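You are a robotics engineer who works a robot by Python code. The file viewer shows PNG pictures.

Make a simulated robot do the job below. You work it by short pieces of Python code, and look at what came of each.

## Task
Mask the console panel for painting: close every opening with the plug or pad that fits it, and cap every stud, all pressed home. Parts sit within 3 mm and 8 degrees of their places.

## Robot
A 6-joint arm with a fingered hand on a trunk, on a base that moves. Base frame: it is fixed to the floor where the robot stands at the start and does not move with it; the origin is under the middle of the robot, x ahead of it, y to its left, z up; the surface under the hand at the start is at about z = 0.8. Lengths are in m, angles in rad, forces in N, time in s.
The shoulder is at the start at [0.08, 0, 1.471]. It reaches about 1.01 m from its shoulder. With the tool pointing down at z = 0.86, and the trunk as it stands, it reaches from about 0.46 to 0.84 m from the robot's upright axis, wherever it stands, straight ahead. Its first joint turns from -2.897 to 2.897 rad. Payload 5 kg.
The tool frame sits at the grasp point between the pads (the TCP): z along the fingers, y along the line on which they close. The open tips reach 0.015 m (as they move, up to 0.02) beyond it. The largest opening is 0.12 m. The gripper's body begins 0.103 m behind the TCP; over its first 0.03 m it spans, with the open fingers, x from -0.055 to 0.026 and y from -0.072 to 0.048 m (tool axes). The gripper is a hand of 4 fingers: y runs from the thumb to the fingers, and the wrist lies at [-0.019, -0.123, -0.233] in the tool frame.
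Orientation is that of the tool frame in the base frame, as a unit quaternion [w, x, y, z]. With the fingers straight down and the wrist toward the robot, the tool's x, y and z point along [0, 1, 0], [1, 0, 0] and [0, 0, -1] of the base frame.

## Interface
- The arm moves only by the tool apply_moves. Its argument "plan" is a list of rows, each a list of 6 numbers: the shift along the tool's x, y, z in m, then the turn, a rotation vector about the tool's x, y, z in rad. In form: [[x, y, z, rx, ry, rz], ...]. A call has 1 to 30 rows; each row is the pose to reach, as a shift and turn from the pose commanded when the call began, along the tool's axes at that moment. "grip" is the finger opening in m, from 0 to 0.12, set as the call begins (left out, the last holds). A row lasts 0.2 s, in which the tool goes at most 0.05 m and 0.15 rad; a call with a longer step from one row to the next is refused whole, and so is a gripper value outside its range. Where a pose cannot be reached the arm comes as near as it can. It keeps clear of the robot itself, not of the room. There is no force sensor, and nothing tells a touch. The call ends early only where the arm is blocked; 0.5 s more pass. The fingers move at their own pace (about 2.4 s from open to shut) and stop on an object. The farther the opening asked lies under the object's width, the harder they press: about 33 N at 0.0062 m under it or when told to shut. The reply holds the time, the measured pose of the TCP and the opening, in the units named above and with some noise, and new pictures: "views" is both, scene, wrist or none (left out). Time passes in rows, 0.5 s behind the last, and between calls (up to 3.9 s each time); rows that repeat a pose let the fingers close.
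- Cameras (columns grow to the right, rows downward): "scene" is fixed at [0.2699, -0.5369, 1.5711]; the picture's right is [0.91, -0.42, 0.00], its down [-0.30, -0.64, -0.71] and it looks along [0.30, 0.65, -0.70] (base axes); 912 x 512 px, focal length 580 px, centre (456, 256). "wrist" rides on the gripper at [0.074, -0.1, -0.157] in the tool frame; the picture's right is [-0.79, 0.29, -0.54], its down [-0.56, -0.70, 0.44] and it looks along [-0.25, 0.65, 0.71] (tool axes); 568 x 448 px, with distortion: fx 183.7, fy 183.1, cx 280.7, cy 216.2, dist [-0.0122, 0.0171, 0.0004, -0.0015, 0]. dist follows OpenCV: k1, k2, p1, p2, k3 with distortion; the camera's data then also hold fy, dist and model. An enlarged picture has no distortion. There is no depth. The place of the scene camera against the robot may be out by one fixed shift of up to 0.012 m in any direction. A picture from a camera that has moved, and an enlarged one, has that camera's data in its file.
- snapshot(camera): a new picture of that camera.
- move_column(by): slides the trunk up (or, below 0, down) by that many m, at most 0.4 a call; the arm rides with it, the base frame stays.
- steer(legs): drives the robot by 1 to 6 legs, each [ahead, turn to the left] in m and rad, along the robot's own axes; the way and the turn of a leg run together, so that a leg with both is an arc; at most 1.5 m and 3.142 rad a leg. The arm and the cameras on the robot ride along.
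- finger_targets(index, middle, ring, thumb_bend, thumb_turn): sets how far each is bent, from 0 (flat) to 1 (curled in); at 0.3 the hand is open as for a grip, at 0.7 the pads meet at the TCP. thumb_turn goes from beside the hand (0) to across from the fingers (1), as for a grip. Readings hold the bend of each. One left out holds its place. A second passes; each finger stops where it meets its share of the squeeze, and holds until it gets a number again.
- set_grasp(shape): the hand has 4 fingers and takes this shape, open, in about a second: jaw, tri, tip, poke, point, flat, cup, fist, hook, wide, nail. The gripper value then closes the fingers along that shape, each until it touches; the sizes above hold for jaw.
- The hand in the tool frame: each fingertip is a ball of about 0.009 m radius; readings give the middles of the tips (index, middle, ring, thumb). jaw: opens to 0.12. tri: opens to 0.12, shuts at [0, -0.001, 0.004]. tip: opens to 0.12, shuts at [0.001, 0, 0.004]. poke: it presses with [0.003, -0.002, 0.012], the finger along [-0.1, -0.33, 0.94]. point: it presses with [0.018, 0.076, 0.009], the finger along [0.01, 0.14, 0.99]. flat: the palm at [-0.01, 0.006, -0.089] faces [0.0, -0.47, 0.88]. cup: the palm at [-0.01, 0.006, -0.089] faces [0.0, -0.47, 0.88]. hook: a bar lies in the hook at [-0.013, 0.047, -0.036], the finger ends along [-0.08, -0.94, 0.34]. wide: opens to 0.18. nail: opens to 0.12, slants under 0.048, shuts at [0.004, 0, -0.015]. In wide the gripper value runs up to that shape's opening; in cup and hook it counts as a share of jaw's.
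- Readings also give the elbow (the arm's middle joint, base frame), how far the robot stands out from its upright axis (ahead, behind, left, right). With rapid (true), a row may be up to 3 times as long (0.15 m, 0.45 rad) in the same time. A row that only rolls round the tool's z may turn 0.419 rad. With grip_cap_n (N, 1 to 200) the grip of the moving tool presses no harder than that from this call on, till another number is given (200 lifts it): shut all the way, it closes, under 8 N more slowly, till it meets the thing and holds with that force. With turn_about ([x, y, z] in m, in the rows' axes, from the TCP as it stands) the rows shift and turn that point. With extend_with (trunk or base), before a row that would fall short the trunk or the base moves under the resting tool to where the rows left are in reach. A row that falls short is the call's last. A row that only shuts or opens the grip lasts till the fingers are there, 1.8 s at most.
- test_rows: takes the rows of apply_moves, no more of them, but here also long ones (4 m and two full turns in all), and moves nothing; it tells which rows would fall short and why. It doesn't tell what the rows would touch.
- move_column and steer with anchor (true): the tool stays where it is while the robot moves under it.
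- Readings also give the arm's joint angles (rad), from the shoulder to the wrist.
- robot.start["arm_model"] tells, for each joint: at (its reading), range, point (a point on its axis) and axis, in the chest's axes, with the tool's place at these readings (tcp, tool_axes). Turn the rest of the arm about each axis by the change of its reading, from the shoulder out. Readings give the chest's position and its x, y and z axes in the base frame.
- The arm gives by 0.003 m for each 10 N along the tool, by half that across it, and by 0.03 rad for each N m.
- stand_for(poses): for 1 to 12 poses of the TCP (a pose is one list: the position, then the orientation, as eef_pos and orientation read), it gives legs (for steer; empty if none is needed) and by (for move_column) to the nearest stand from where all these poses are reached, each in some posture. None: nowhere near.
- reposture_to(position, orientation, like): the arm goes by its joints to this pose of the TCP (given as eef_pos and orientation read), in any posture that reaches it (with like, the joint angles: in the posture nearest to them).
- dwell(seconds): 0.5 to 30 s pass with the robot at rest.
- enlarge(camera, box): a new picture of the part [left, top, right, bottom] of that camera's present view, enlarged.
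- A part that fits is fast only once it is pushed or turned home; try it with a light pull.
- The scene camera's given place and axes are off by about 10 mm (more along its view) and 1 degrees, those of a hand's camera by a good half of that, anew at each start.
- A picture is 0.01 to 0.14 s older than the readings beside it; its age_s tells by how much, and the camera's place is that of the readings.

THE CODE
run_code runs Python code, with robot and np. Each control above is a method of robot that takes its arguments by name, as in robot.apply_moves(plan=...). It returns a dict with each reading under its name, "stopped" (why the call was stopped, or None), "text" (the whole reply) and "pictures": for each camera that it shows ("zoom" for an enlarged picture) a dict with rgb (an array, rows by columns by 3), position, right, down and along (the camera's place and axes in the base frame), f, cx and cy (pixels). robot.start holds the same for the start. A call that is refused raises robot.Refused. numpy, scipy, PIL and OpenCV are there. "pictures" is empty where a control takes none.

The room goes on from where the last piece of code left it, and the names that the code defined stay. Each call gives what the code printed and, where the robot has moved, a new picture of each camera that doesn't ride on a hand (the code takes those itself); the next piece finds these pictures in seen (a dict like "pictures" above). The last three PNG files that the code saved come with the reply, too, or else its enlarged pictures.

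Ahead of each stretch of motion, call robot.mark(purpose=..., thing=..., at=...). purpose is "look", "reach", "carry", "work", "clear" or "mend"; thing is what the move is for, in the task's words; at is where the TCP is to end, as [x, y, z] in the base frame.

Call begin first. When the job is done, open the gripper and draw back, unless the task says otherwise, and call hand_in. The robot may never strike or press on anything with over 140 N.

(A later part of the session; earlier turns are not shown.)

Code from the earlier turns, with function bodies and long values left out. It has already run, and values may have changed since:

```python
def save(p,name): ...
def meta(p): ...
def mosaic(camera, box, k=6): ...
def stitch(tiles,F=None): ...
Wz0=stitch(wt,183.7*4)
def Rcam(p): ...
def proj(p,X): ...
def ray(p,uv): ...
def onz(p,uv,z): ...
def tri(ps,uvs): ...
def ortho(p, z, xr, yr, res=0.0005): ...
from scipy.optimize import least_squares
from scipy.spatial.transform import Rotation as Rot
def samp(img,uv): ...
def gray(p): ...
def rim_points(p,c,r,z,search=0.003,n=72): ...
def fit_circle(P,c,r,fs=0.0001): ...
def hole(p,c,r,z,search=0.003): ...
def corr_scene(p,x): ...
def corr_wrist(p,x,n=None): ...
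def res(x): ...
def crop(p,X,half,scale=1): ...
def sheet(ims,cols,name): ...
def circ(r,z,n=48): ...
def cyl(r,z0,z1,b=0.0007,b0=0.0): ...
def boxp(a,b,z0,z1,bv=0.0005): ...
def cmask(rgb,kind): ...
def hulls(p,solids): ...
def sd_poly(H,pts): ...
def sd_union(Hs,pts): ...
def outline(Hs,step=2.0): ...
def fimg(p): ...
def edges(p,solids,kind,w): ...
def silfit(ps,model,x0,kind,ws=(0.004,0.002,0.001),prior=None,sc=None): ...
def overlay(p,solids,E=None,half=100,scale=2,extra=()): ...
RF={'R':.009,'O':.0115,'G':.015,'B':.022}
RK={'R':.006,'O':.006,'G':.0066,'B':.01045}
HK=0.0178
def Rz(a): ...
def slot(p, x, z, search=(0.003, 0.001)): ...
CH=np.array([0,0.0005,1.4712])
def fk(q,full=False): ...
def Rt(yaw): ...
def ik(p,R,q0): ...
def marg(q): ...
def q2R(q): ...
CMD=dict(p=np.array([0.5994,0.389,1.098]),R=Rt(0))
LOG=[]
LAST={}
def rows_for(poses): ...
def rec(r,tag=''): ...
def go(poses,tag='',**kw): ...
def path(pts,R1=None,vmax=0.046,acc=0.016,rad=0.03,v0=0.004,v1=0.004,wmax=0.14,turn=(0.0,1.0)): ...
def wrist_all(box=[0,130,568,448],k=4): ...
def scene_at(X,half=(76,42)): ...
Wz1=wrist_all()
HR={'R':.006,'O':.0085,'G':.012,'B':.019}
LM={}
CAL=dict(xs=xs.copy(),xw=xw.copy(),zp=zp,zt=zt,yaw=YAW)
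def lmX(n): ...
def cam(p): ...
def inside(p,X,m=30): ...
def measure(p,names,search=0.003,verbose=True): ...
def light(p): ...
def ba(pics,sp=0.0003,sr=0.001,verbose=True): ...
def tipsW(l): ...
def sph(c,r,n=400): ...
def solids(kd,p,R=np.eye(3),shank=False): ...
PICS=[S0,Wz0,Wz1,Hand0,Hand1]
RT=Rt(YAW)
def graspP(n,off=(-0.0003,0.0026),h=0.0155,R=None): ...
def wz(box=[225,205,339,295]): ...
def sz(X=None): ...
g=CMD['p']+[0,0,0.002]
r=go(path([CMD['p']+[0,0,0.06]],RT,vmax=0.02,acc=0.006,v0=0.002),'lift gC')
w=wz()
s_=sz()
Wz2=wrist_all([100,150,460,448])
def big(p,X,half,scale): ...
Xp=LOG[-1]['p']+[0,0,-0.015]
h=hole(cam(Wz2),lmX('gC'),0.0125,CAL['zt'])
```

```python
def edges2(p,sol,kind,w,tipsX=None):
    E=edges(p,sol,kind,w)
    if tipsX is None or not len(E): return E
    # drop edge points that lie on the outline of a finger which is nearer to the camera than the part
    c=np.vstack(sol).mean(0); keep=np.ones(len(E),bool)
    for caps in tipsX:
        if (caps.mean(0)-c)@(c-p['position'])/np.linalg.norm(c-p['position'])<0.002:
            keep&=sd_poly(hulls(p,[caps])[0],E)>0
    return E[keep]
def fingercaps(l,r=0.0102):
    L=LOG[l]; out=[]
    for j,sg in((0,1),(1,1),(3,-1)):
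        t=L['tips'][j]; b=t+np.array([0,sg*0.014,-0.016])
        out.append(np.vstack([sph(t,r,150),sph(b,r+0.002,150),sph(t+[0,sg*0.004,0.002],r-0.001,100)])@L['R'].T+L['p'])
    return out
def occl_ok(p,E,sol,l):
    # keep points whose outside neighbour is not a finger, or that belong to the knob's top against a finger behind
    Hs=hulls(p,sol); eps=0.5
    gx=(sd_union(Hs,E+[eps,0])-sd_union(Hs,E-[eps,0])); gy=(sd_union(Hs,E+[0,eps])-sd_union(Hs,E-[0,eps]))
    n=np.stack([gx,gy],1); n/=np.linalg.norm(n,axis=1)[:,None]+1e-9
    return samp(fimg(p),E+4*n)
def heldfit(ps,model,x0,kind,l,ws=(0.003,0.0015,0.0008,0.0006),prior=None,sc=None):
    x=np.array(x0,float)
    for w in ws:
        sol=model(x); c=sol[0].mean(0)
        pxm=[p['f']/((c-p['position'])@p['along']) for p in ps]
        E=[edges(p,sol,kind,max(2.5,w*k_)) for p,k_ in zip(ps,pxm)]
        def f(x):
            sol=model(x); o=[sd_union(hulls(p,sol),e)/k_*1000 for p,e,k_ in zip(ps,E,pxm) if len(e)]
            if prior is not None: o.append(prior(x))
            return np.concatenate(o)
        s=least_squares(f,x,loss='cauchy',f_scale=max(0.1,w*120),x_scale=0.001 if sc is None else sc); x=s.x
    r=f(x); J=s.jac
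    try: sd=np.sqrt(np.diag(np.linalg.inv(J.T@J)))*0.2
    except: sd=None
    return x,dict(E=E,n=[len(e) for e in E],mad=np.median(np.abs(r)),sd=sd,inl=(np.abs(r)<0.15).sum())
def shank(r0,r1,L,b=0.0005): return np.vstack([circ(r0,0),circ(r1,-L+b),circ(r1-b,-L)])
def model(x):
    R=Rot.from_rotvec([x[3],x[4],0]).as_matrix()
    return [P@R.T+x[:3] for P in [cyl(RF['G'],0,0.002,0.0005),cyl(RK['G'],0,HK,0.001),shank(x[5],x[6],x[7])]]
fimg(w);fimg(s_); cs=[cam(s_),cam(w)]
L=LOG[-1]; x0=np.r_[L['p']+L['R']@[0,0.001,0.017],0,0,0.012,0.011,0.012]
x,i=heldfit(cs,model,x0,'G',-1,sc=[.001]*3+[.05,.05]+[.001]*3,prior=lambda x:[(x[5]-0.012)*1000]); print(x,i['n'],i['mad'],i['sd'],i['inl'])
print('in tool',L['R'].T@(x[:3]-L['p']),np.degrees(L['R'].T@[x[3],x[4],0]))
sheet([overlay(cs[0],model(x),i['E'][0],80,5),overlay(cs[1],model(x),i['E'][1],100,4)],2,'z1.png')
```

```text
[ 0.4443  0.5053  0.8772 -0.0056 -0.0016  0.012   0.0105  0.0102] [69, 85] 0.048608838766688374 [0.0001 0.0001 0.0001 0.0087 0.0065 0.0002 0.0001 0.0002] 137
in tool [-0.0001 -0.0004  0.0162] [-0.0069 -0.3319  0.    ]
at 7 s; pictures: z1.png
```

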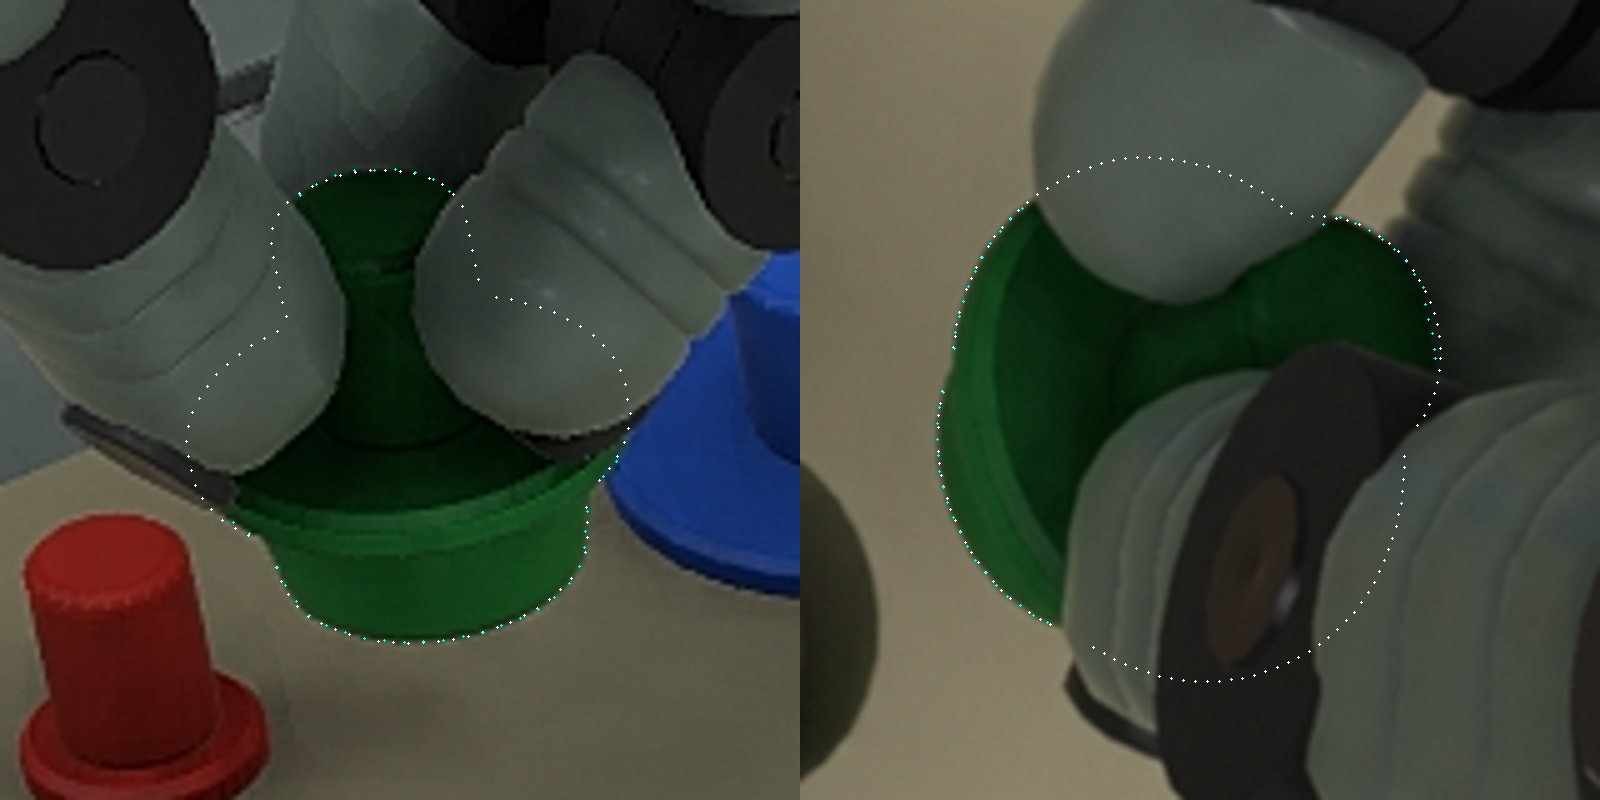

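```python
SHANK={kd:shank(r,r-0.0015,0.0102) for kd,r in HR.items()}
YAW=CAL['yaw']; RT=Rt(YAW)
HELD=dict(t=np.array([-0.0001,-0.0004,0.0162]),kind='G')
def localize(p,names,sp=0.0006,sr=0.002):
    p['nz']=np.zeros(6); measure(p,names,0.003,False)
    def solve():
        X=np.array([lmX(n) for n in p['obs']]); uv=np.array(list(p['obs'].values()))
        def f(nz):
            c=corr_wrist(p,CAL['xw'],nz); dep=(X-c['position'])@c['along']
            return np.r_[((proj(c,X)-uv)*(dep/c['f'])[:,None]/0.00012).ravel(),nz[:3]/sp,nz[3:]/sr]
        s=least_squares(f,np.zeros(6),x_scale=0.001,loss='soft_l1'); p['nz']=s.x; return s
    if len(p['obs'])<2: print('few landmarks',list(p['obs'])); return
    s=solve(); print('loc',len(p['obs']),(p['nz'][:3]*1000).round(2),np.degrees(p['nz'][3:]).round(2),'rms',np.sqrt((s.fun[:-6]**2).mean()).round(2))
def toolpose(p):
    # tool pose that goes with the localized wrist picture
    L=LOG[p['log']]; dR=Rot.from_rotvec(p['nz'][3:]).as_matrix(); c=cam(p)['position']
    c0=corr_wrist(p,CAL['xw'])['position']
    return c+dR@(L['p']-c0),dR@L['R']
DONE={}  # opening -> part
GONE={'gC'}
def free_lm(excl=()): return [n for n in LM if n not in GONE and n not in DONE and n not in excl]
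def look_held(kd,excl=(),show='z1.png',x0=None,keep=True,sh=True,tiltprior=0.08):
    W=wrist_all([110,150,470,448]); W['cam']='w'; localize(W,free_lm(excl))
    w=wz(); w['nz']=W['nz']; s_=sz(); fimg(w); fimg(s_); cs=[cam(s_),cam(w)]
    tp,tR=toolpose(W)
    if keep and len(W['obs'])>=4: PICS.append(light(W))
    yaw0=np.arctan2(tR[1,1],tR[0,1])
    def model(x):
        R=Rot.from_rotvec([x[3],x[4],0]).as_matrix()@Rz(yaw0+(x[5] if kd=='Y' else 0))
        return solids(kd,x[:3],R,shank=sh and kd!='K')
    if x0 is None: x0=np.r_[tp+tR@HELD['t'],0,0,0]
    x,i=heldfit(cs,model,x0,kd,-1,sc=[.001]*3+[.05]*3,prior=lambda x:np.r_[x[3:5]/tiltprior*0.15,x[5]/0.1*0.15])
    t=tR.T@(x[:3]-tp)
    print('part',x[:3],'tilt',np.degrees(x[3:5]).round(1),'yaw',np.degrees(yaw0+x[5]).round(1),'in tool',(t*1000).round(1),'n',i['n'],'inl',i['inl'],'mad',round(i['mad'],3),'sd',None if i['sd'] is None else (i['sd'][:3]*1000).round(2),'tool-cmd',((tp-CMD['p'])*1000).round(1))
    hf=110 if kd in 'BY' else 80
    sheet([overlay(cs[0],model(x),i['E'][0],hf,240/hf),overlay(cs[1],model(x),i['E'][1],int(hf*1.4),240/int(hf*1.4))],2,show)
    return dict(x=x,t=t,tp=tp,tR=tR,W=W,w=w,s=s_,i=i,yaw=yaw0+x[5])
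H=lmX('G1'); hv=H+[0,0,0.016]-RT@HELD['t']
r=go(path([np.r_[CMD['p'][:2]*0.8+hv[:2]*0.2,0.915],np.r_[hv[:2],0.915],hv],RT,rad=0.04),'hover G1'); print(r['fingertips'])
o=look_held('G',['G1']); print('err',((o['x'][:3]-H)*1000).round(2))
```

```text
[hover G1] t=9.3 p=[0.4643 0.2713 0.8866] d=[-1.3 -1.4  0.8] dR=[-0.09  0.07  0.09] w=0.0017 stop=None
[[0.0126, 0.0076, 0.0053], [-0.0117, 0.0053, 0.0044], [-0.0332, -0.0047, -0.0779], [0.0003, -0.0106, 0.0023]]
loc 13 [-1.41  0.31 -0.09] [ 0.06  0.09 -0.1 ] rms 0.61
part [0.4641 0.2712 0.8685] tilt [-1.2  2.4] yaw 15.0 in tool [-0.8  1.5 17.7] n [69, 83] inl 104 mad 0.078 sd [0.07 0.07 0.09] tool-cmd [-3.  -1.1  0.5]
err [-1.1  -1.29 14.98]
at 9 s; pictures: scene, z1.png
```

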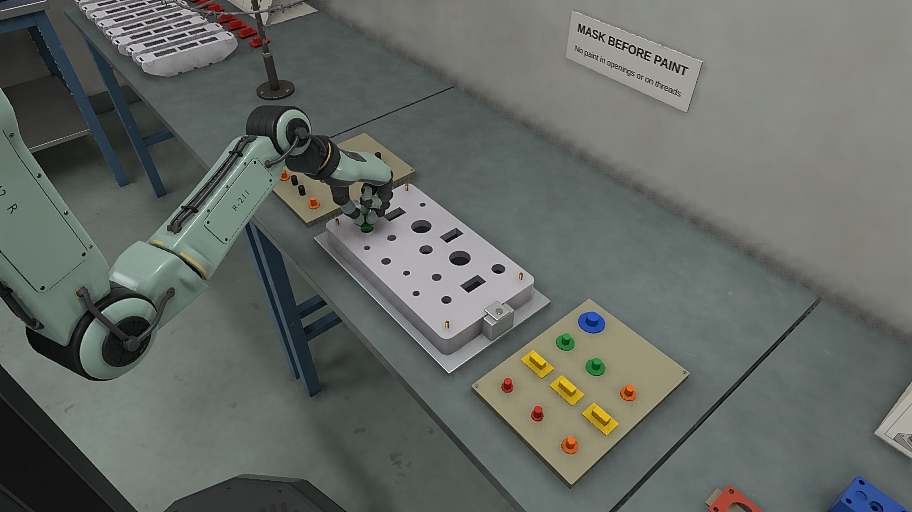

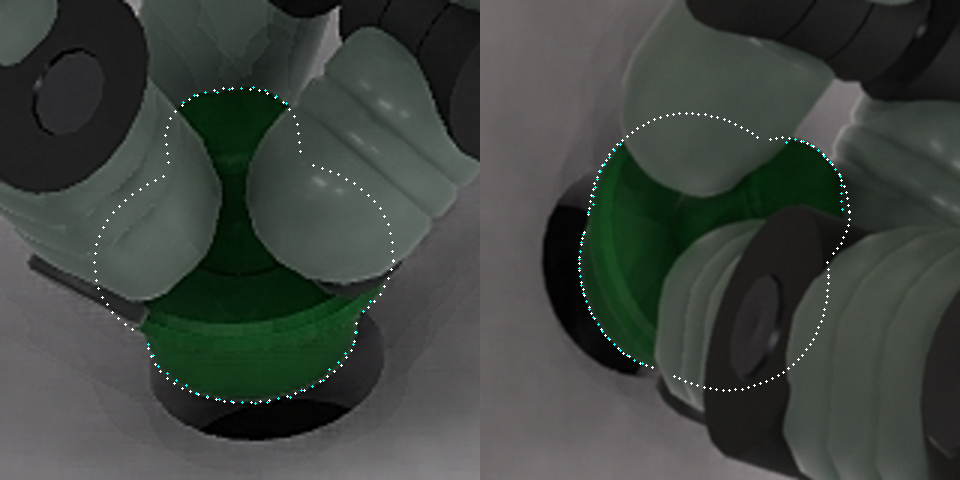

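```python
for p in [Wz0,Wz1,Wz2,o['W'],o['w']]:
    L=LOG[p['log']]; print(p['log'],(L['R'].T@(p['position']-L['p'])*1000).round(2),np.degrees(Rot.from_matrix(L['R'].T@Rcam(p)).as_rotvec()).round(2), p['age_s'])
for L in LOG:
    pp,RR=fk(L['q']); print(L['tag'],((pp-L['p'])*1000).round(1),((L['p']-L['cmd_p'])*1000).round(1),((L['ch']-CH)*1000).round(1))
r_=robot.snapshot(camera='wrist')['pictures']['wrist']; print(r_['position'],o['W']['position'],o['w']['position'])
ba(PICS)
o=look_held('G',['G1'],keep=False); print('err',((o['x'][:3]-lmX('G1'))*1000).round(2))
save(o['W'],'w1.png')
```

```text
0 [  73.92  -99.08 -156.44] [-34.97  47.96 140.59] 0.039
1 [  74.23  -99.04 -156.47] [-34.75  48.06 140.68] 0.042
4 [  73.38 -100.36 -156.7 ] [-34.85  48.21 140.57] 0.038
5 [  72.72  -98.75 -155.93] [-34.86  48.16 140.65] 0.027
5 [  72.72  -98.75 -155.93] [-34.86  48.16 140.65] 0.027
tri [0.2 1.  0.6] [ 0.1 -0.7  0.1] [-0.1  0.   0. ]
hover gC [-1.1 -0.9 -1.3] [-0.6  3.   0. ] [-0.3  0.   0. ]
down gC [ 0.3 -0.5  0.8] [ 0.4 -0.4 -0.7] [-0.1  0.1  0. ]
close gC [-0.4 -0.3  1.1] [ 1.1 -0.9 -0.3] [-0.  0.  0.]
lift gC [-0.3 -0.8  1.4] [ 0.2 -0.4 -0.1] [-0.1 -0.1  0. ]
hover G1 [ 0.3 -0.  -0.4] [-1.3 -1.4  0.8] [0.1 0.1 0. ]
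[0.3502 0.316  1.0426] [0.3502 0.316  1.0426] [0.3502 0.316  1.0426]
xs [ 0.0091  0.0079 -0.0078  0.0107 -0.0001 -0.0003] xw [-0.0064 -0.0061 -0.004   0.0084 -0.0062  0.0071] zp,zt [0.8534 0.8155] yaw 15.282962539421499 rms 0.56
sd [0.0018 0.0012 0.001  0.0004 0.0004 0.0017 0.0006 0.0005 0.0006 0.0011 0.001  0.0013 0.0005 0.0005 0.0006 0.0006]
0 31 [-0.01  0.55  0.18] [ 0.016 -0.026  0.054]
1 20 [ 0.02 -0.86 -0.72] [-0.048 -0.025  0.039]
4 19 [0.47 0.01 0.48] [-0.006 -0.014 -0.026]
5 13 [-0.34  0.12 -0.08] [ 0.045  0.066 -0.067]
loc 13 [-0.3   0.13 -0.05] [ 0.05  0.07 -0.07] rms 0.43
part [0.465  0.2714 0.8684] tilt [-1.3  2.4] yaw 15.0 in tool [-0.3  1.3 17.9] n [70, 83] inl 103 mad 0.073 sd [0.07 0.06 0.08] tool-cmd [-1.9 -1.3  0.6]
err [-1.12 -1.31 15.  ]
at 9 s; pictures: z1.png, w1.png
```

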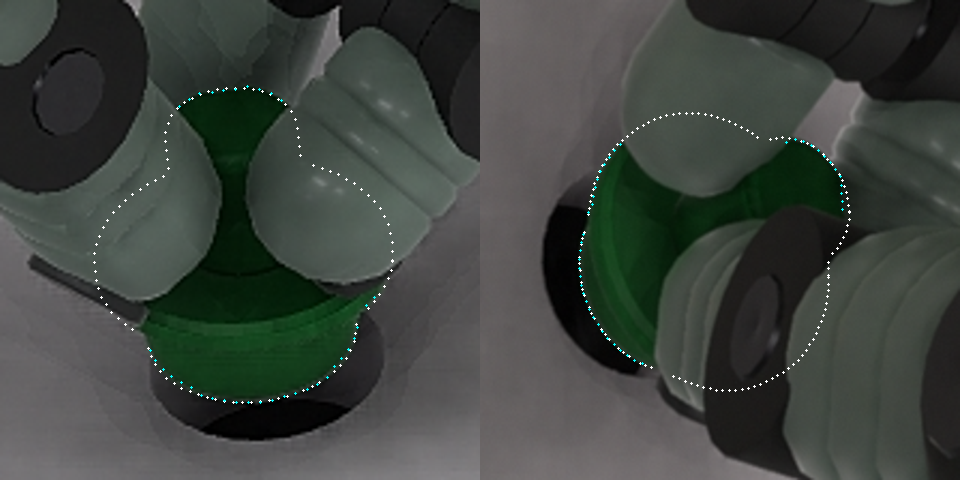

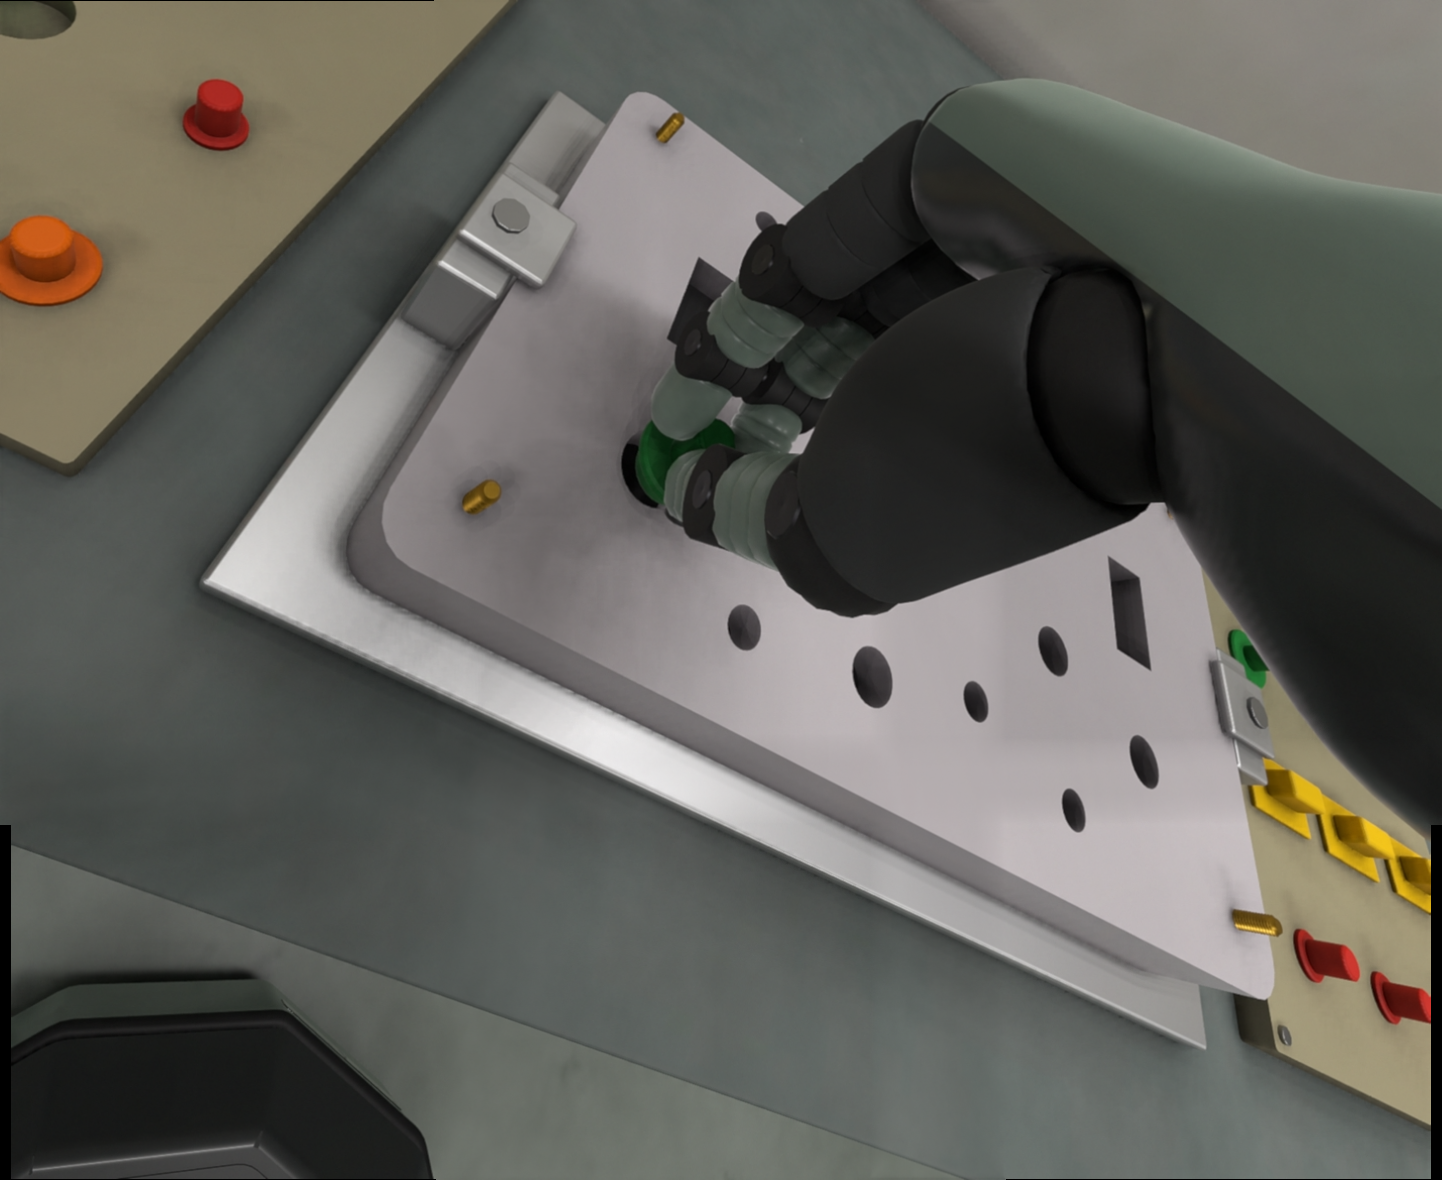

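```python
MNT=[]
def add_mount(p):
    L=LOG[p['log']]; MNT.append((L['R'].T@(p['position']-L['p']),L['R'].T@Rcam(p)))
for p in [Wz0,Wz1,Wz2,o['W']]: add_mount(p)
def toolpose(p):
    mt=np.mean([m[0] for m in MNT],0); mR=Rot.from_matrix([m[1] for m in MNT]).mean().as_matrix()
    dR=Rot.from_rotvec(p['nz'][3:]).as_matrix(); c=cam(p)
    Rc=dR@Rcam(p); R=Rc@mR.T
    return c['position']-Rc@CAL['xw'][:3]-R@mt,R
r=go(path([CMD['p']+[0.0013,0.0014,-0.0035]],RT,vmax=0.004),'mouth G1'); print(r['fingertips'])
o=look_held('G',['G1']); add_mount(o['W']); print('err',((o['x'][:3]-lmX('G1'))*1000).round(2))
```

```text
[mouth G1] t=9.9 p=[0.4667 0.2725 0.8832] d=[-0.2 -1.6  0.9] dR=[ 0.    0.   -0.07] w=0.0017 stop=None
[[0.0126, 0.0076, 0.0053], [-0.0117, 0.0053, 0.0044], [-0.0332, -0.0047, -0.0779], [0.0003, -0.0106, 0.0023]]
loc 13 [-1.63 -0.34  0.39] [-0.   -0.08  0.02] rms 0.38
part [0.4668 0.273  0.8655] tilt [-0.6  2.3] yaw 15.0 in tool [ 0.4  0.6 17.5] n [69, 77] inl 118 mad 0.069 sd [0.07 0.06 0.08] tool-cmd [-0.6 -1.6  0.7]
err [ 0.66  0.26 12.06]
at 10 s; pictures: scene, z1.png
```

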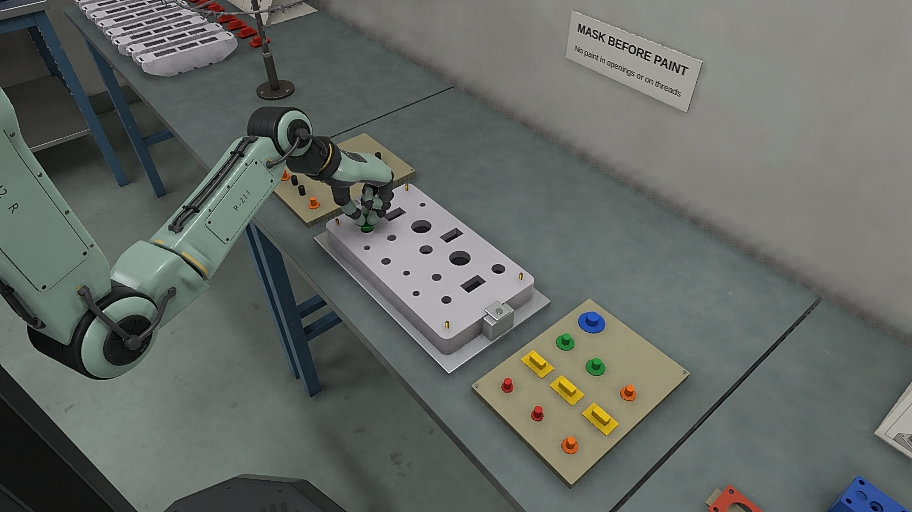

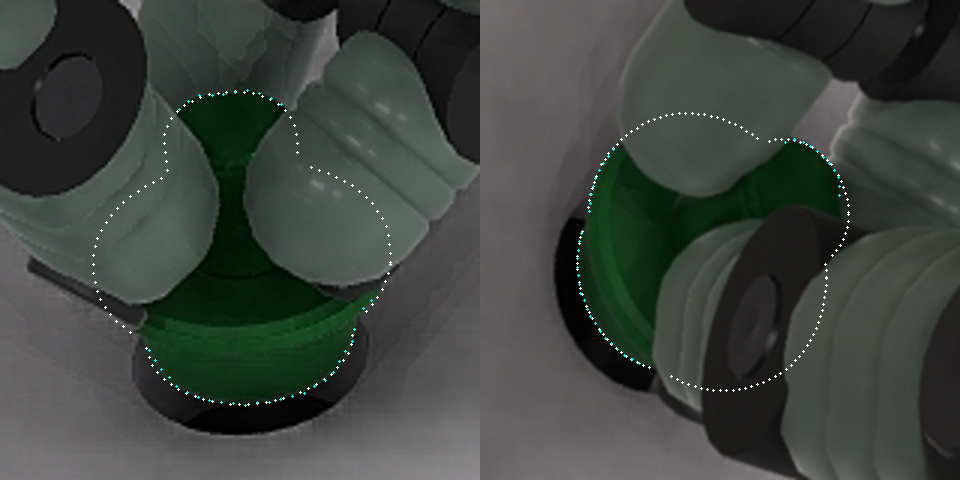

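```python
robot.mark(purpose='work',thing='green plug',at=(CMD['p']+[0,0,-0.016]).tolist())
p0=CMD['p']+[-0.0003,-0.0002,0]
r=go([(p0+[0,0,-d],RT) for d in (0.003,0.007,0.011,0.014,0.016)],'press G1'); print(r['fingertips'])
o=look_held('G',['G1'],x0=np.r_[lmX('G1')+[0,0,0.001],0,0,0],sh=False); add_mount(o['W']); print('err',((o['x'][:3]-lmX('G1'))*1000).round(2))
save(o['s'],'z2.png')
```

```text
[press G1] t=11.2 p=[0.4674 0.2727 0.8705] d=[ 0.8 -1.2  4.2] dR=[-0.07 -0.09 -0.07] w=0.0021 stop=None
[[0.0121, 0.007, 0.0043], [-0.012, 0.0063, 0.0023], [-0.0332, -0.0047, -0.0779], [0.0003, -0.0125, 0.0027]]
loc 11 [-0.37 -0.77  0.26] [ 0.05 -0.04 -0.03] rms 0.45
part [0.4673 0.2729 0.8541] tilt [-3.8 -0.6] yaw 14.9 in tool [-0.3  1.  16.8] n [62, 82] inl 116 mad 0.054 sd [0.27 0.1  0.12] tool-cmd [-0.4 -1.   4.6]
err [1.11 0.12 0.64]
at 11 s; pictures: scene, z1.png, z2.png
```

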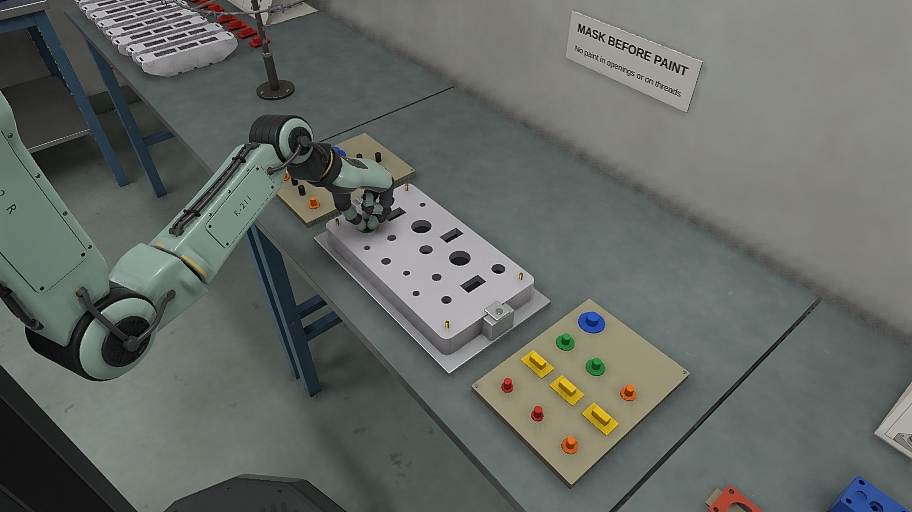

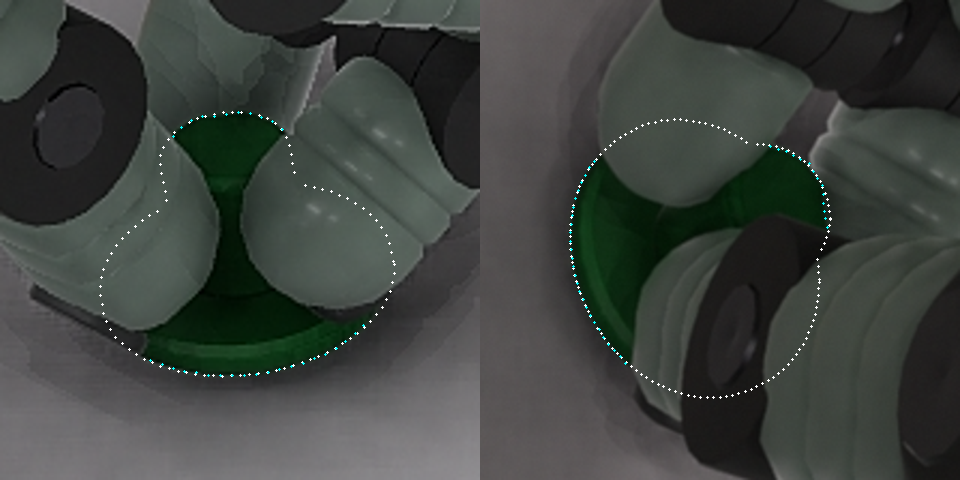

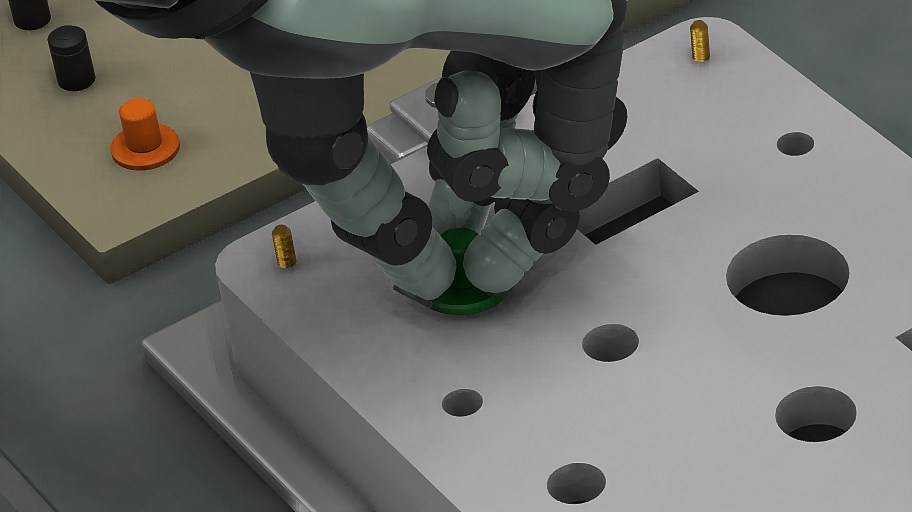

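```python
p0=CMD['p'].copy()
r=go([(p0+[0,0,-d],RT) for d in (0.002,0.004)],'press2 G1'); print(r['fingertips'])
o=look_held('G',['G1'],x0=np.r_[lmX('G1')+[0,0,0.0005],0,0,0],sh=False,keep=False); add_mount(o['W']); print('err',((o['x'][:3]-lmX('G1'))*1000).round(2))
```

```text
[press2 G1] t=11.7 p=[0.4665 0.2726 0.8706] d=[-0.1 -1.3  8.3] dR=[ 0.2  -0.3  -0.07] w=0.0022 stop=None
[[0.0122, 0.0068, 0.0035], [-0.012, 0.0063, 0.0023], [-0.0332, -0.0047, -0.0779], [0.0003, -0.0125, 0.0027]]
loc 10 [-1.2  -0.34  0.42] [-0.11 -0.01 -0.07] rms 0.42
part [0.4672 0.2728 0.8537] tilt [-3.  -1.8] yaw 14.9 in tool [-0.1  1.  16.7] n [63, 80] inl 126 mad 0.048 sd [0.27 0.11 0.11] tool-cmd [-0.5 -1.3  8.2]
err [1.04 0.07 0.33]
at 12 s; pictures: scene, z1.png
```

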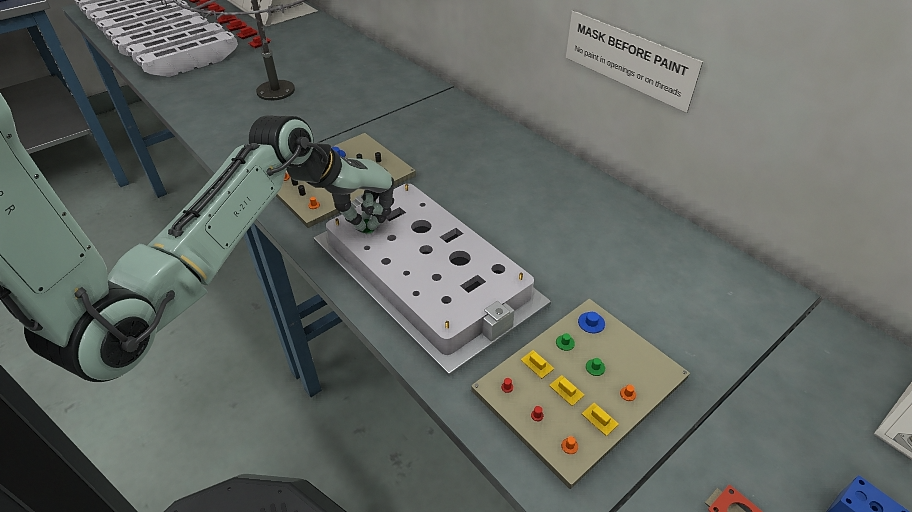

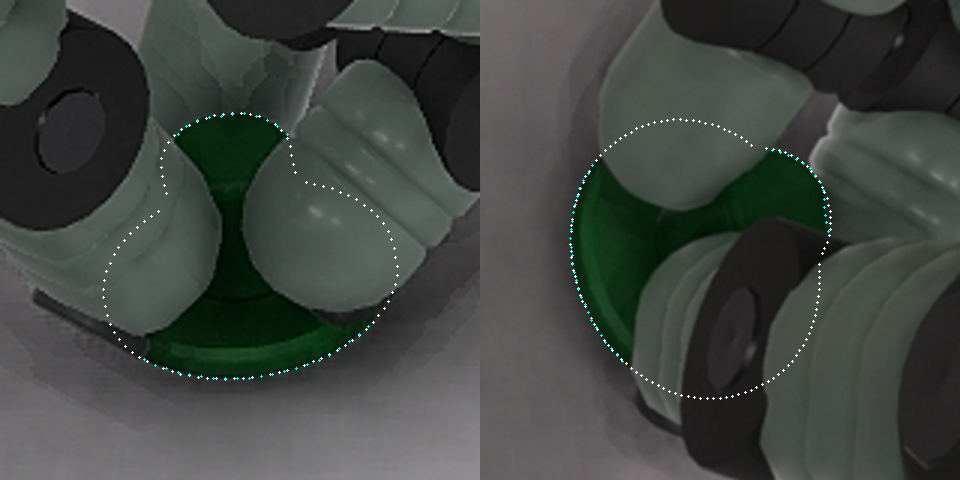

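```python
p0=CMD['p'].copy()
r=go([(p0+[0,0,d],RT) for d in (0.005,0.008,0.0095)],'pull G1'); print(r['fingertips'])
o=look_held('G',['G1'],x0=np.r_[lmX('G1')+[0,0,0.0005],0,0,0],sh=False,keep=False); add_mount(o['W']); print('err',((o['x'][:3]-lmX('G1'))*1000).round(2))
```

```text
[pull G1] t=12.7 p=[0.4668 0.272  0.8703] d=[ 0.2 -1.9 -1.5] dR=[-0.02  0.16 -0.07] w=0.0018 stop=None
[[0.0119, 0.0066, 0.0046], [-0.012, 0.006, 0.0039], [-0.0332, -0.0047, -0.0779], [0.0003, -0.0125, 0.0027]]
loc 12 [-1.11  0.04 -0.28] [0.01 0.03 0.02] rms 0.4
part [0.4671 0.2727 0.8536] tilt [-2.6 -1.9] yaw 15.0 in tool [ 0.3  1.4 17.7] n [63, 81] inl 122 mad 0.048 sd [0.25 0.11 0.11] tool-cmd [-0.8 -1.8 -0.4]
err [ 0.94 -0.09  0.23]
at 13 s; pictures: scene, z1.png
```

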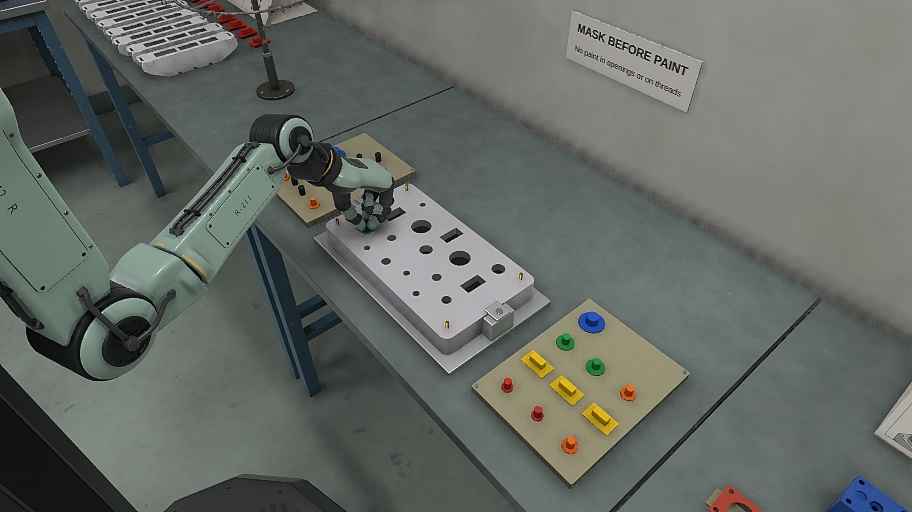

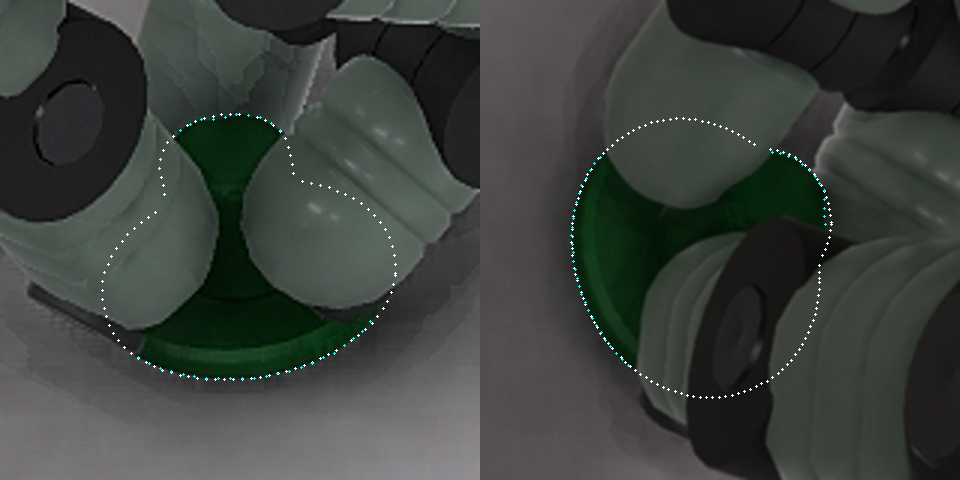

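```python
ba(PICS,sp=0.0005,sr=0.0012,verbose=False); print({k_:np.round(v,4) for k_,v in CAL.items()})
YAW=CAL['yaw']; RT=Rt(YAW)
OFF=[(LOG[2]['cmd_p'],np.array([0.0003,-0.0005,-0.0004])),(LOG[4]['cmd_p'],np.array([0.0003,-0.0005,0.0])),(LOG[6]['cmd_p'],np.array([-0.0006,-0.0015,0.0007]))]
def offs(p):
    P=np.array([a for a,b in OFF]); D=np.array([b for a,b in OFF])
    K=lambda A,B: np.exp(-((A[:,None]-B[None])**2).sum(-1)/(2*0.2**2))+0.5
    return (K(np.asarray(p)[None],P)@np.linalg.solve(K(P,P)+0.15*np.eye(len(P)),D))[0]
ZS=0.921
OPEN={'R':0.026,'O':0.026,'G':0.027,'B':0.036,'Y':0.028,'K':0.026}
REL={'R':0.02,'O':0.02,'G':0.021,'B':0.03,'Y':0.022,'K':0.021}
NAME={'R':'red plug','O':'orange plug','G':'green plug','B':'blue plug','Y':'yellow pad','K':'stud cap'}
def release(kd,back=0.0015):
    p0=CMD['p'].copy(); R=CMD['R']; robot.mark(purpose='clear',thing=NAME[kd],at=(p0+[0,0,0.022]).tolist())
    go([(p0+[0,0,d],R) for d in (-back*0.5,-back*0.5,0.002,0.011,0.022)],'clear',grip=REL[kd])
def reach(n,R=None,h=0.017,off=(0.0,0.001),zs=None):
    R=RT if R is None else R; kd=LM[n]['kind']; g=graspP(n,off,h,R); gc=g-offs(g); zs=ZS if zs is None else zs
    robot.mark(purpose='reach',thing=NAME[kd],at=g.tolist())
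    ps=path([np.r_[CMD['p'][:2],zs],np.r_[gc[:2],zs],gc],R,rad=0.04,v0=0.01,v1=0.002,acc=0.014,turn=(0.05,0.8))
    go(ps,'reach '+n,grip=OPEN[kd])
    W=wrist_all([110,150,470,448]); W['cam']='w'; add_mount(W); localize(W,free_lm()); tp,tR=toolpose(W)
    if len(W['obs'])>=4: PICS.append(light(W))
    OFF.append((CMD['p'].copy(),tp-CMD['p'])); print('tool-cmd',((tp-CMD['p'])*1000).round(1),'part in tool',(tR.T@(lmX(n)-tp)*1000).round(1),'tips',LAST['fingertips'])
    return dict(W=W,corr=g-tp,n=n)
def check_placed(hn,kd,extra=(),show=None):
    X=lmX(hn); s_=sz(X); fimg(s_); cs=[cam(s_)]+[cam(p) for p in extra if inside(cam(p),X)]
    def model(x): return solids(kd,x[:3],Rot.from_rotvec([x[3],x[4],0]).as_matrix()@Rz(CAL['yaw']+np.pi/2+(x[5] if kd=='Y' else 0)))
    x,i=heldfit(cs,model,np.r_[X,0,0,0],kd,-1,sc=[.001]*3+[.05]*3,prior=lambda x:np.r_[(x[:2]-X[:2])*50,x[3:6]*1.0])
    print('placed',hn,((x[:3]-X)*1000).round(2),'tilt',np.degrees(x[3:6]).round(1),i['n'],round(i['mad'],3),None if i['sd'] is None else (i['sd'][:3]*1000).round(2))
    if show: sheet([overlay(c,model(x),e,80,3) for c,e in zip(cs,i['E'])],len(cs),show)
    return x
DONE['G1']='gC'
release('G')
a_=reach('oC')
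x=check_placed('G1','G',[a_['W']],'z1.png'); save(sz(),'z2.png')
```

```text
{'xs': array([ 0.0108,  0.0087, -0.0083,  0.0106, -0.    ,  0.0011]), 'xw': array([-0.0064, -0.0059, -0.0039,  0.0096, -0.0065,  0.0063]), 'zp': np.float64(0.8534), 'zt': np.float64(0.8155), 'yaw': np.float64(0.2681)}
[clear] t=14.8 p=[0.4661 0.2717 0.8922] d=[-0.5 -2.2 -1.6] dR=[ 0.    0.   -0.07] w=0.0209 stop=None
[reach oC] t=17.0 p=[0.4001 0.4274 0.8318] d=[-0.6 -2.7 -0.7] dR=[-0.04  0.32  0.  ] w=0.0245 stop=None
loc 10 [-0.65  0.81 -0.03] [-0.05  0.02  0.  ] rms 0.44
tool-cmd [ 0.3 -2.  -0.7] part in tool [ 1.3  1.1 16.3] tips [[0.0112, 0.0221, 0.0052], [-0.0113, 0.0221, 0.0051], [-0.0326, -0.0088, -0.0647], [-0.0001, -0.0227, 0.0045]]
placed G1 [ 0.4  -0.11  0.53] tilt [-1.9  1.   0. ] [148, 136] 0.077 [0.06 0.06 0.03]
at 17 s; pictures: scene, z1.png, z2.png
```

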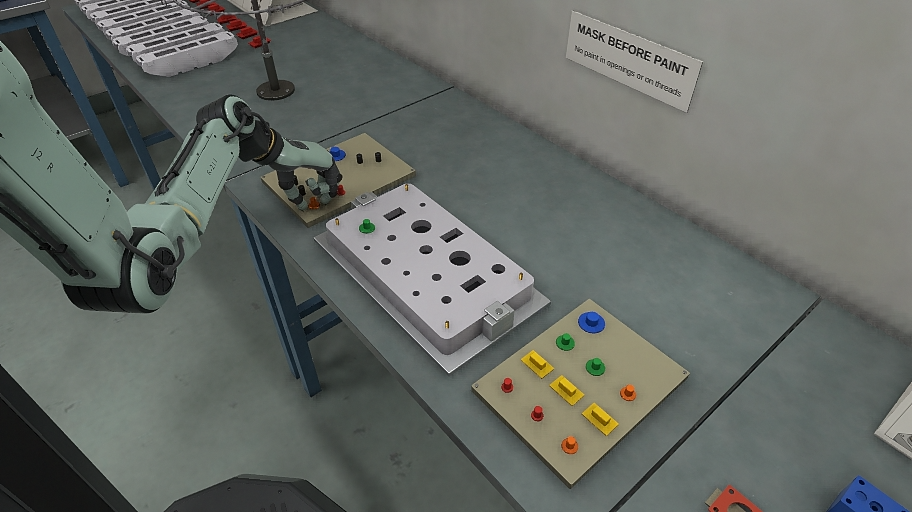

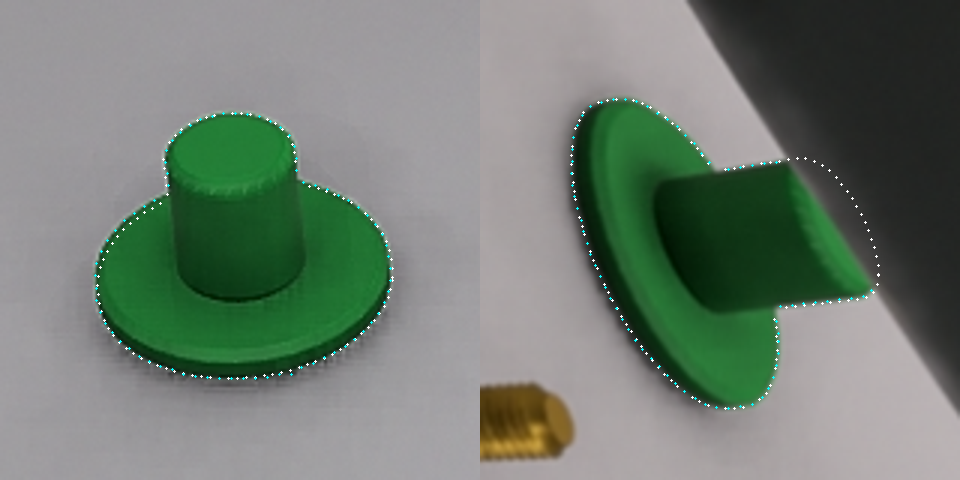

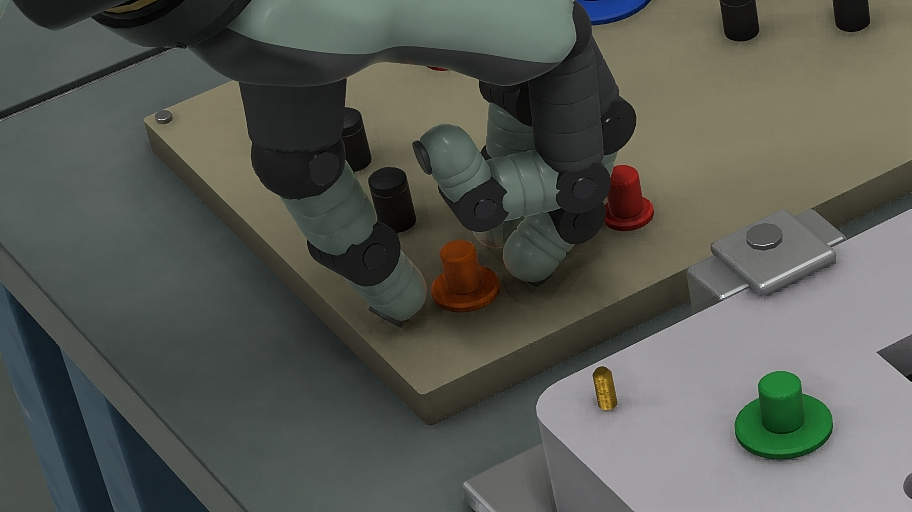

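```python
def grab(a,cap=12,rows=3):
    R=CMD['R']; c=np.clip(a['corr'],-0.004,0.004); g=CMD['p']+c
    go([(g,R)]*rows,'close '+a['n'],grip=0.0,grip_cap_n=cap); print(LAST['fingertips']); GONE.add(a['n'])
    HELD.update(kind=LM[a['n']]['kind'],n=a['n'],t=np.array([0,0.0005,0.0172]))
def carry(hn,R=None,hov=0.0140,zs=None,turn=(0.1,0.85)):
    R=RT if R is None else R; kd=HELD['kind']; H=lmX(hn); zs=ZS if zs is None else zs
    hv=H+[0,0,hov]-R@HELD['t']; robot.mark(purpose='carry',thing=NAME[kd],at=hv.tolist()); hc=hv-offs(hv)
    ps=path([np.r_[CMD['p'][:2],zs],np.r_[hc[:2],zs],hc],R,rad=0.035,v0=0.002,v1=0.002,acc=0.012,turn=turn)
    go(ps,'hover '+hn); print(LAST['fingertips'])
    return look(hn,True)
def look(hn,free=False,seated=False):
    kd=HELD['kind']; H=lmX(hn)
    o=look_held(kd,[hn],x0=np.r_[H+[0,0,0.0005],0,0,0] if seated else None,sh=not seated,keep=free); add_mount(o['W'])
    if free: OFF.append((CMD['p'].copy(),o['tp']-CMD['p'])); HELD['off']=o['tp']-CMD['p']
    x=o['x']; Rp=Rot.from_rotvec([x[3],x[4],0]).as_matrix()
    o['err']=x[:3]-H; o['tip']=x[:3]+Rp@[0,0,-0.0102*(kd!='K')]-H
    print('err',(o['err']*1000).round(2),'tip',(o['tip']*1000).round(2)); return o
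grab(a_,12); o=carry('O1')
```

```text
[close oC] t=18.1 p=[0.4009 0.4287 0.8323] d=[ 0.5 -2.6 -0.9] dR=[-0.02  0.16  0.  ] w=0.0 stop=None
[[0.0118, 0.0101, 0.0055], [-0.0112, 0.0085, 0.0057], [-0.0326, -0.0088, -0.0647], [0.0, -0.0127, 0.0044]]
[hover O1] t=20.8 p=[0.4986 0.2301 0.8839] d=[-0.6 -1.2 -0.1] dR=[0.   0.   0.07] w=0.0 stop=None
[[0.0117, 0.0116, 0.0066], [-0.0122, 0.0021, 0.0025], [-0.0327, -0.0044, -0.078], [0.0002, -0.0068, 0.0025]]
loc 15 [0.34 0.44 0.62] [-0.05  0.04  0.06] rms 0.58
part [0.5036 0.2311 0.8665] tilt [-6.2  0.6] yaw 15.5 in tool [-0.4  5.2 17.2] n [53, 55] inl 84 mad 0.082 sd [0.08 0.06 0.08] tool-cmd [-0.7 -1.1 -0.2]
err [ 4.44  1.05 13.13] tip [ 4.34 -0.05  2.99]
at 21 s; pictures: scene, z1.png
```

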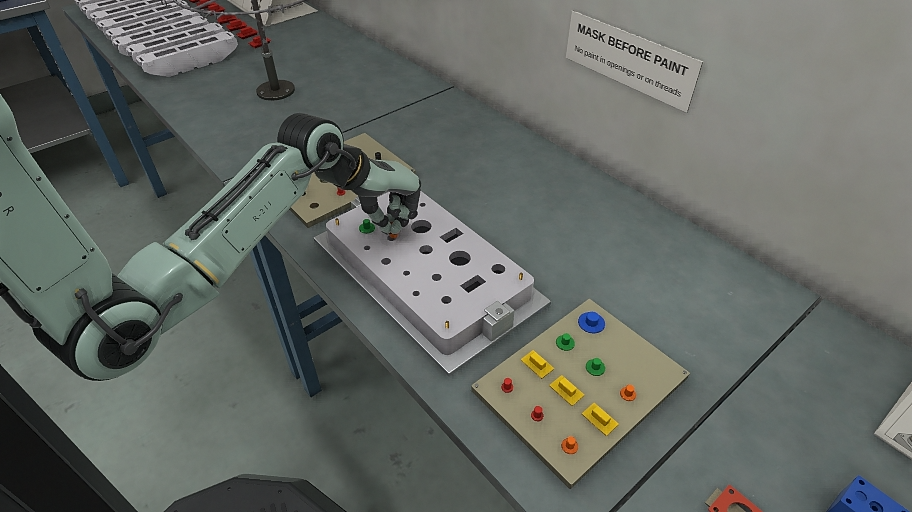

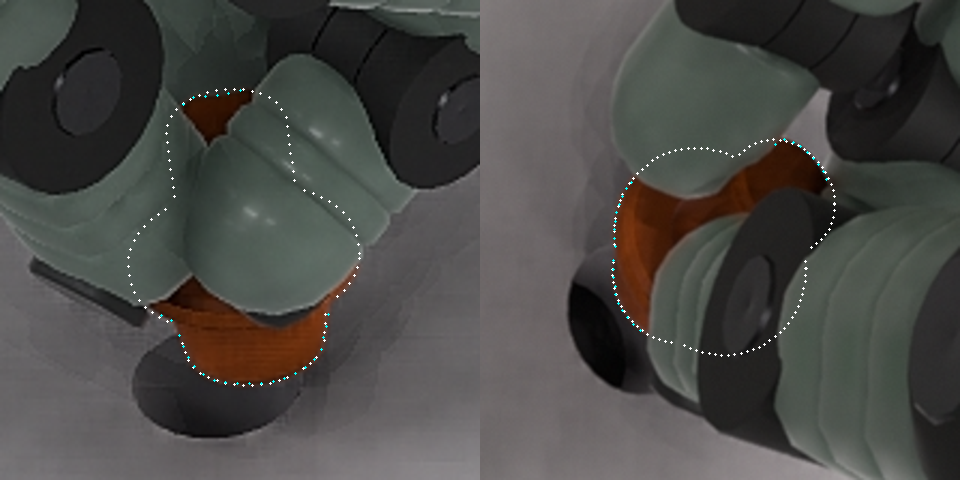

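```python
def aligned(o,hn,tiph,frac=0.0,dyaw=0.0):
    # commanded pose that puts the part's lower end at tiph over the opening
    H=lmX(hn); dR=Rot.from_rotvec([-o['x'][3]*frac,-o['x'][4]*frac,dyaw]).as_matrix()
    tip=o['tip']+H; new_tp=H+[0,0,tiph]+dR@(o['tp']-tip)
    return CMD['p']+(new_tp-o['tp']),dR@CMD['R']
p1,R1=aligned(o,'O1',0.002,0.75)
go(path([p1],R1,vmax=0.004,wmax=0.05),'align O1'); print(LAST['fingertips'])
HELD['t']=o['t']
o=look('O1',True)
```

```text
[align O1] t=21.6 p=[0.4958 0.2277 0.8821] d=[ 1.1 -1.4 -0.7] dR=[-0.02  0.07  0.1 ] w=0.0 stop=None
[[0.0128, 0.0114, 0.0046], [-0.0122, 0.0021, 0.0025], [-0.0327, -0.0044, -0.078], [0.0002, -0.0068, 0.0025]]
loc 14 [-0.39 -1.38 -0.26] [-0.07 -0.08  0.06] rms 0.53
part [0.4996 0.2298 0.8659] tilt [-1.1  1.1] yaw 15.5 in tool [-0.3  4.9 17.2] n [50, 55] inl 76 mad 0.084 sd [0.1  0.08 0.09] tool-cmd [ 0.1 -1.7  0.1]
err [ 0.49 -0.25 12.51] tip [ 0.3  -0.44  2.32]
at 22 s; pictures: scene, z1.png
```

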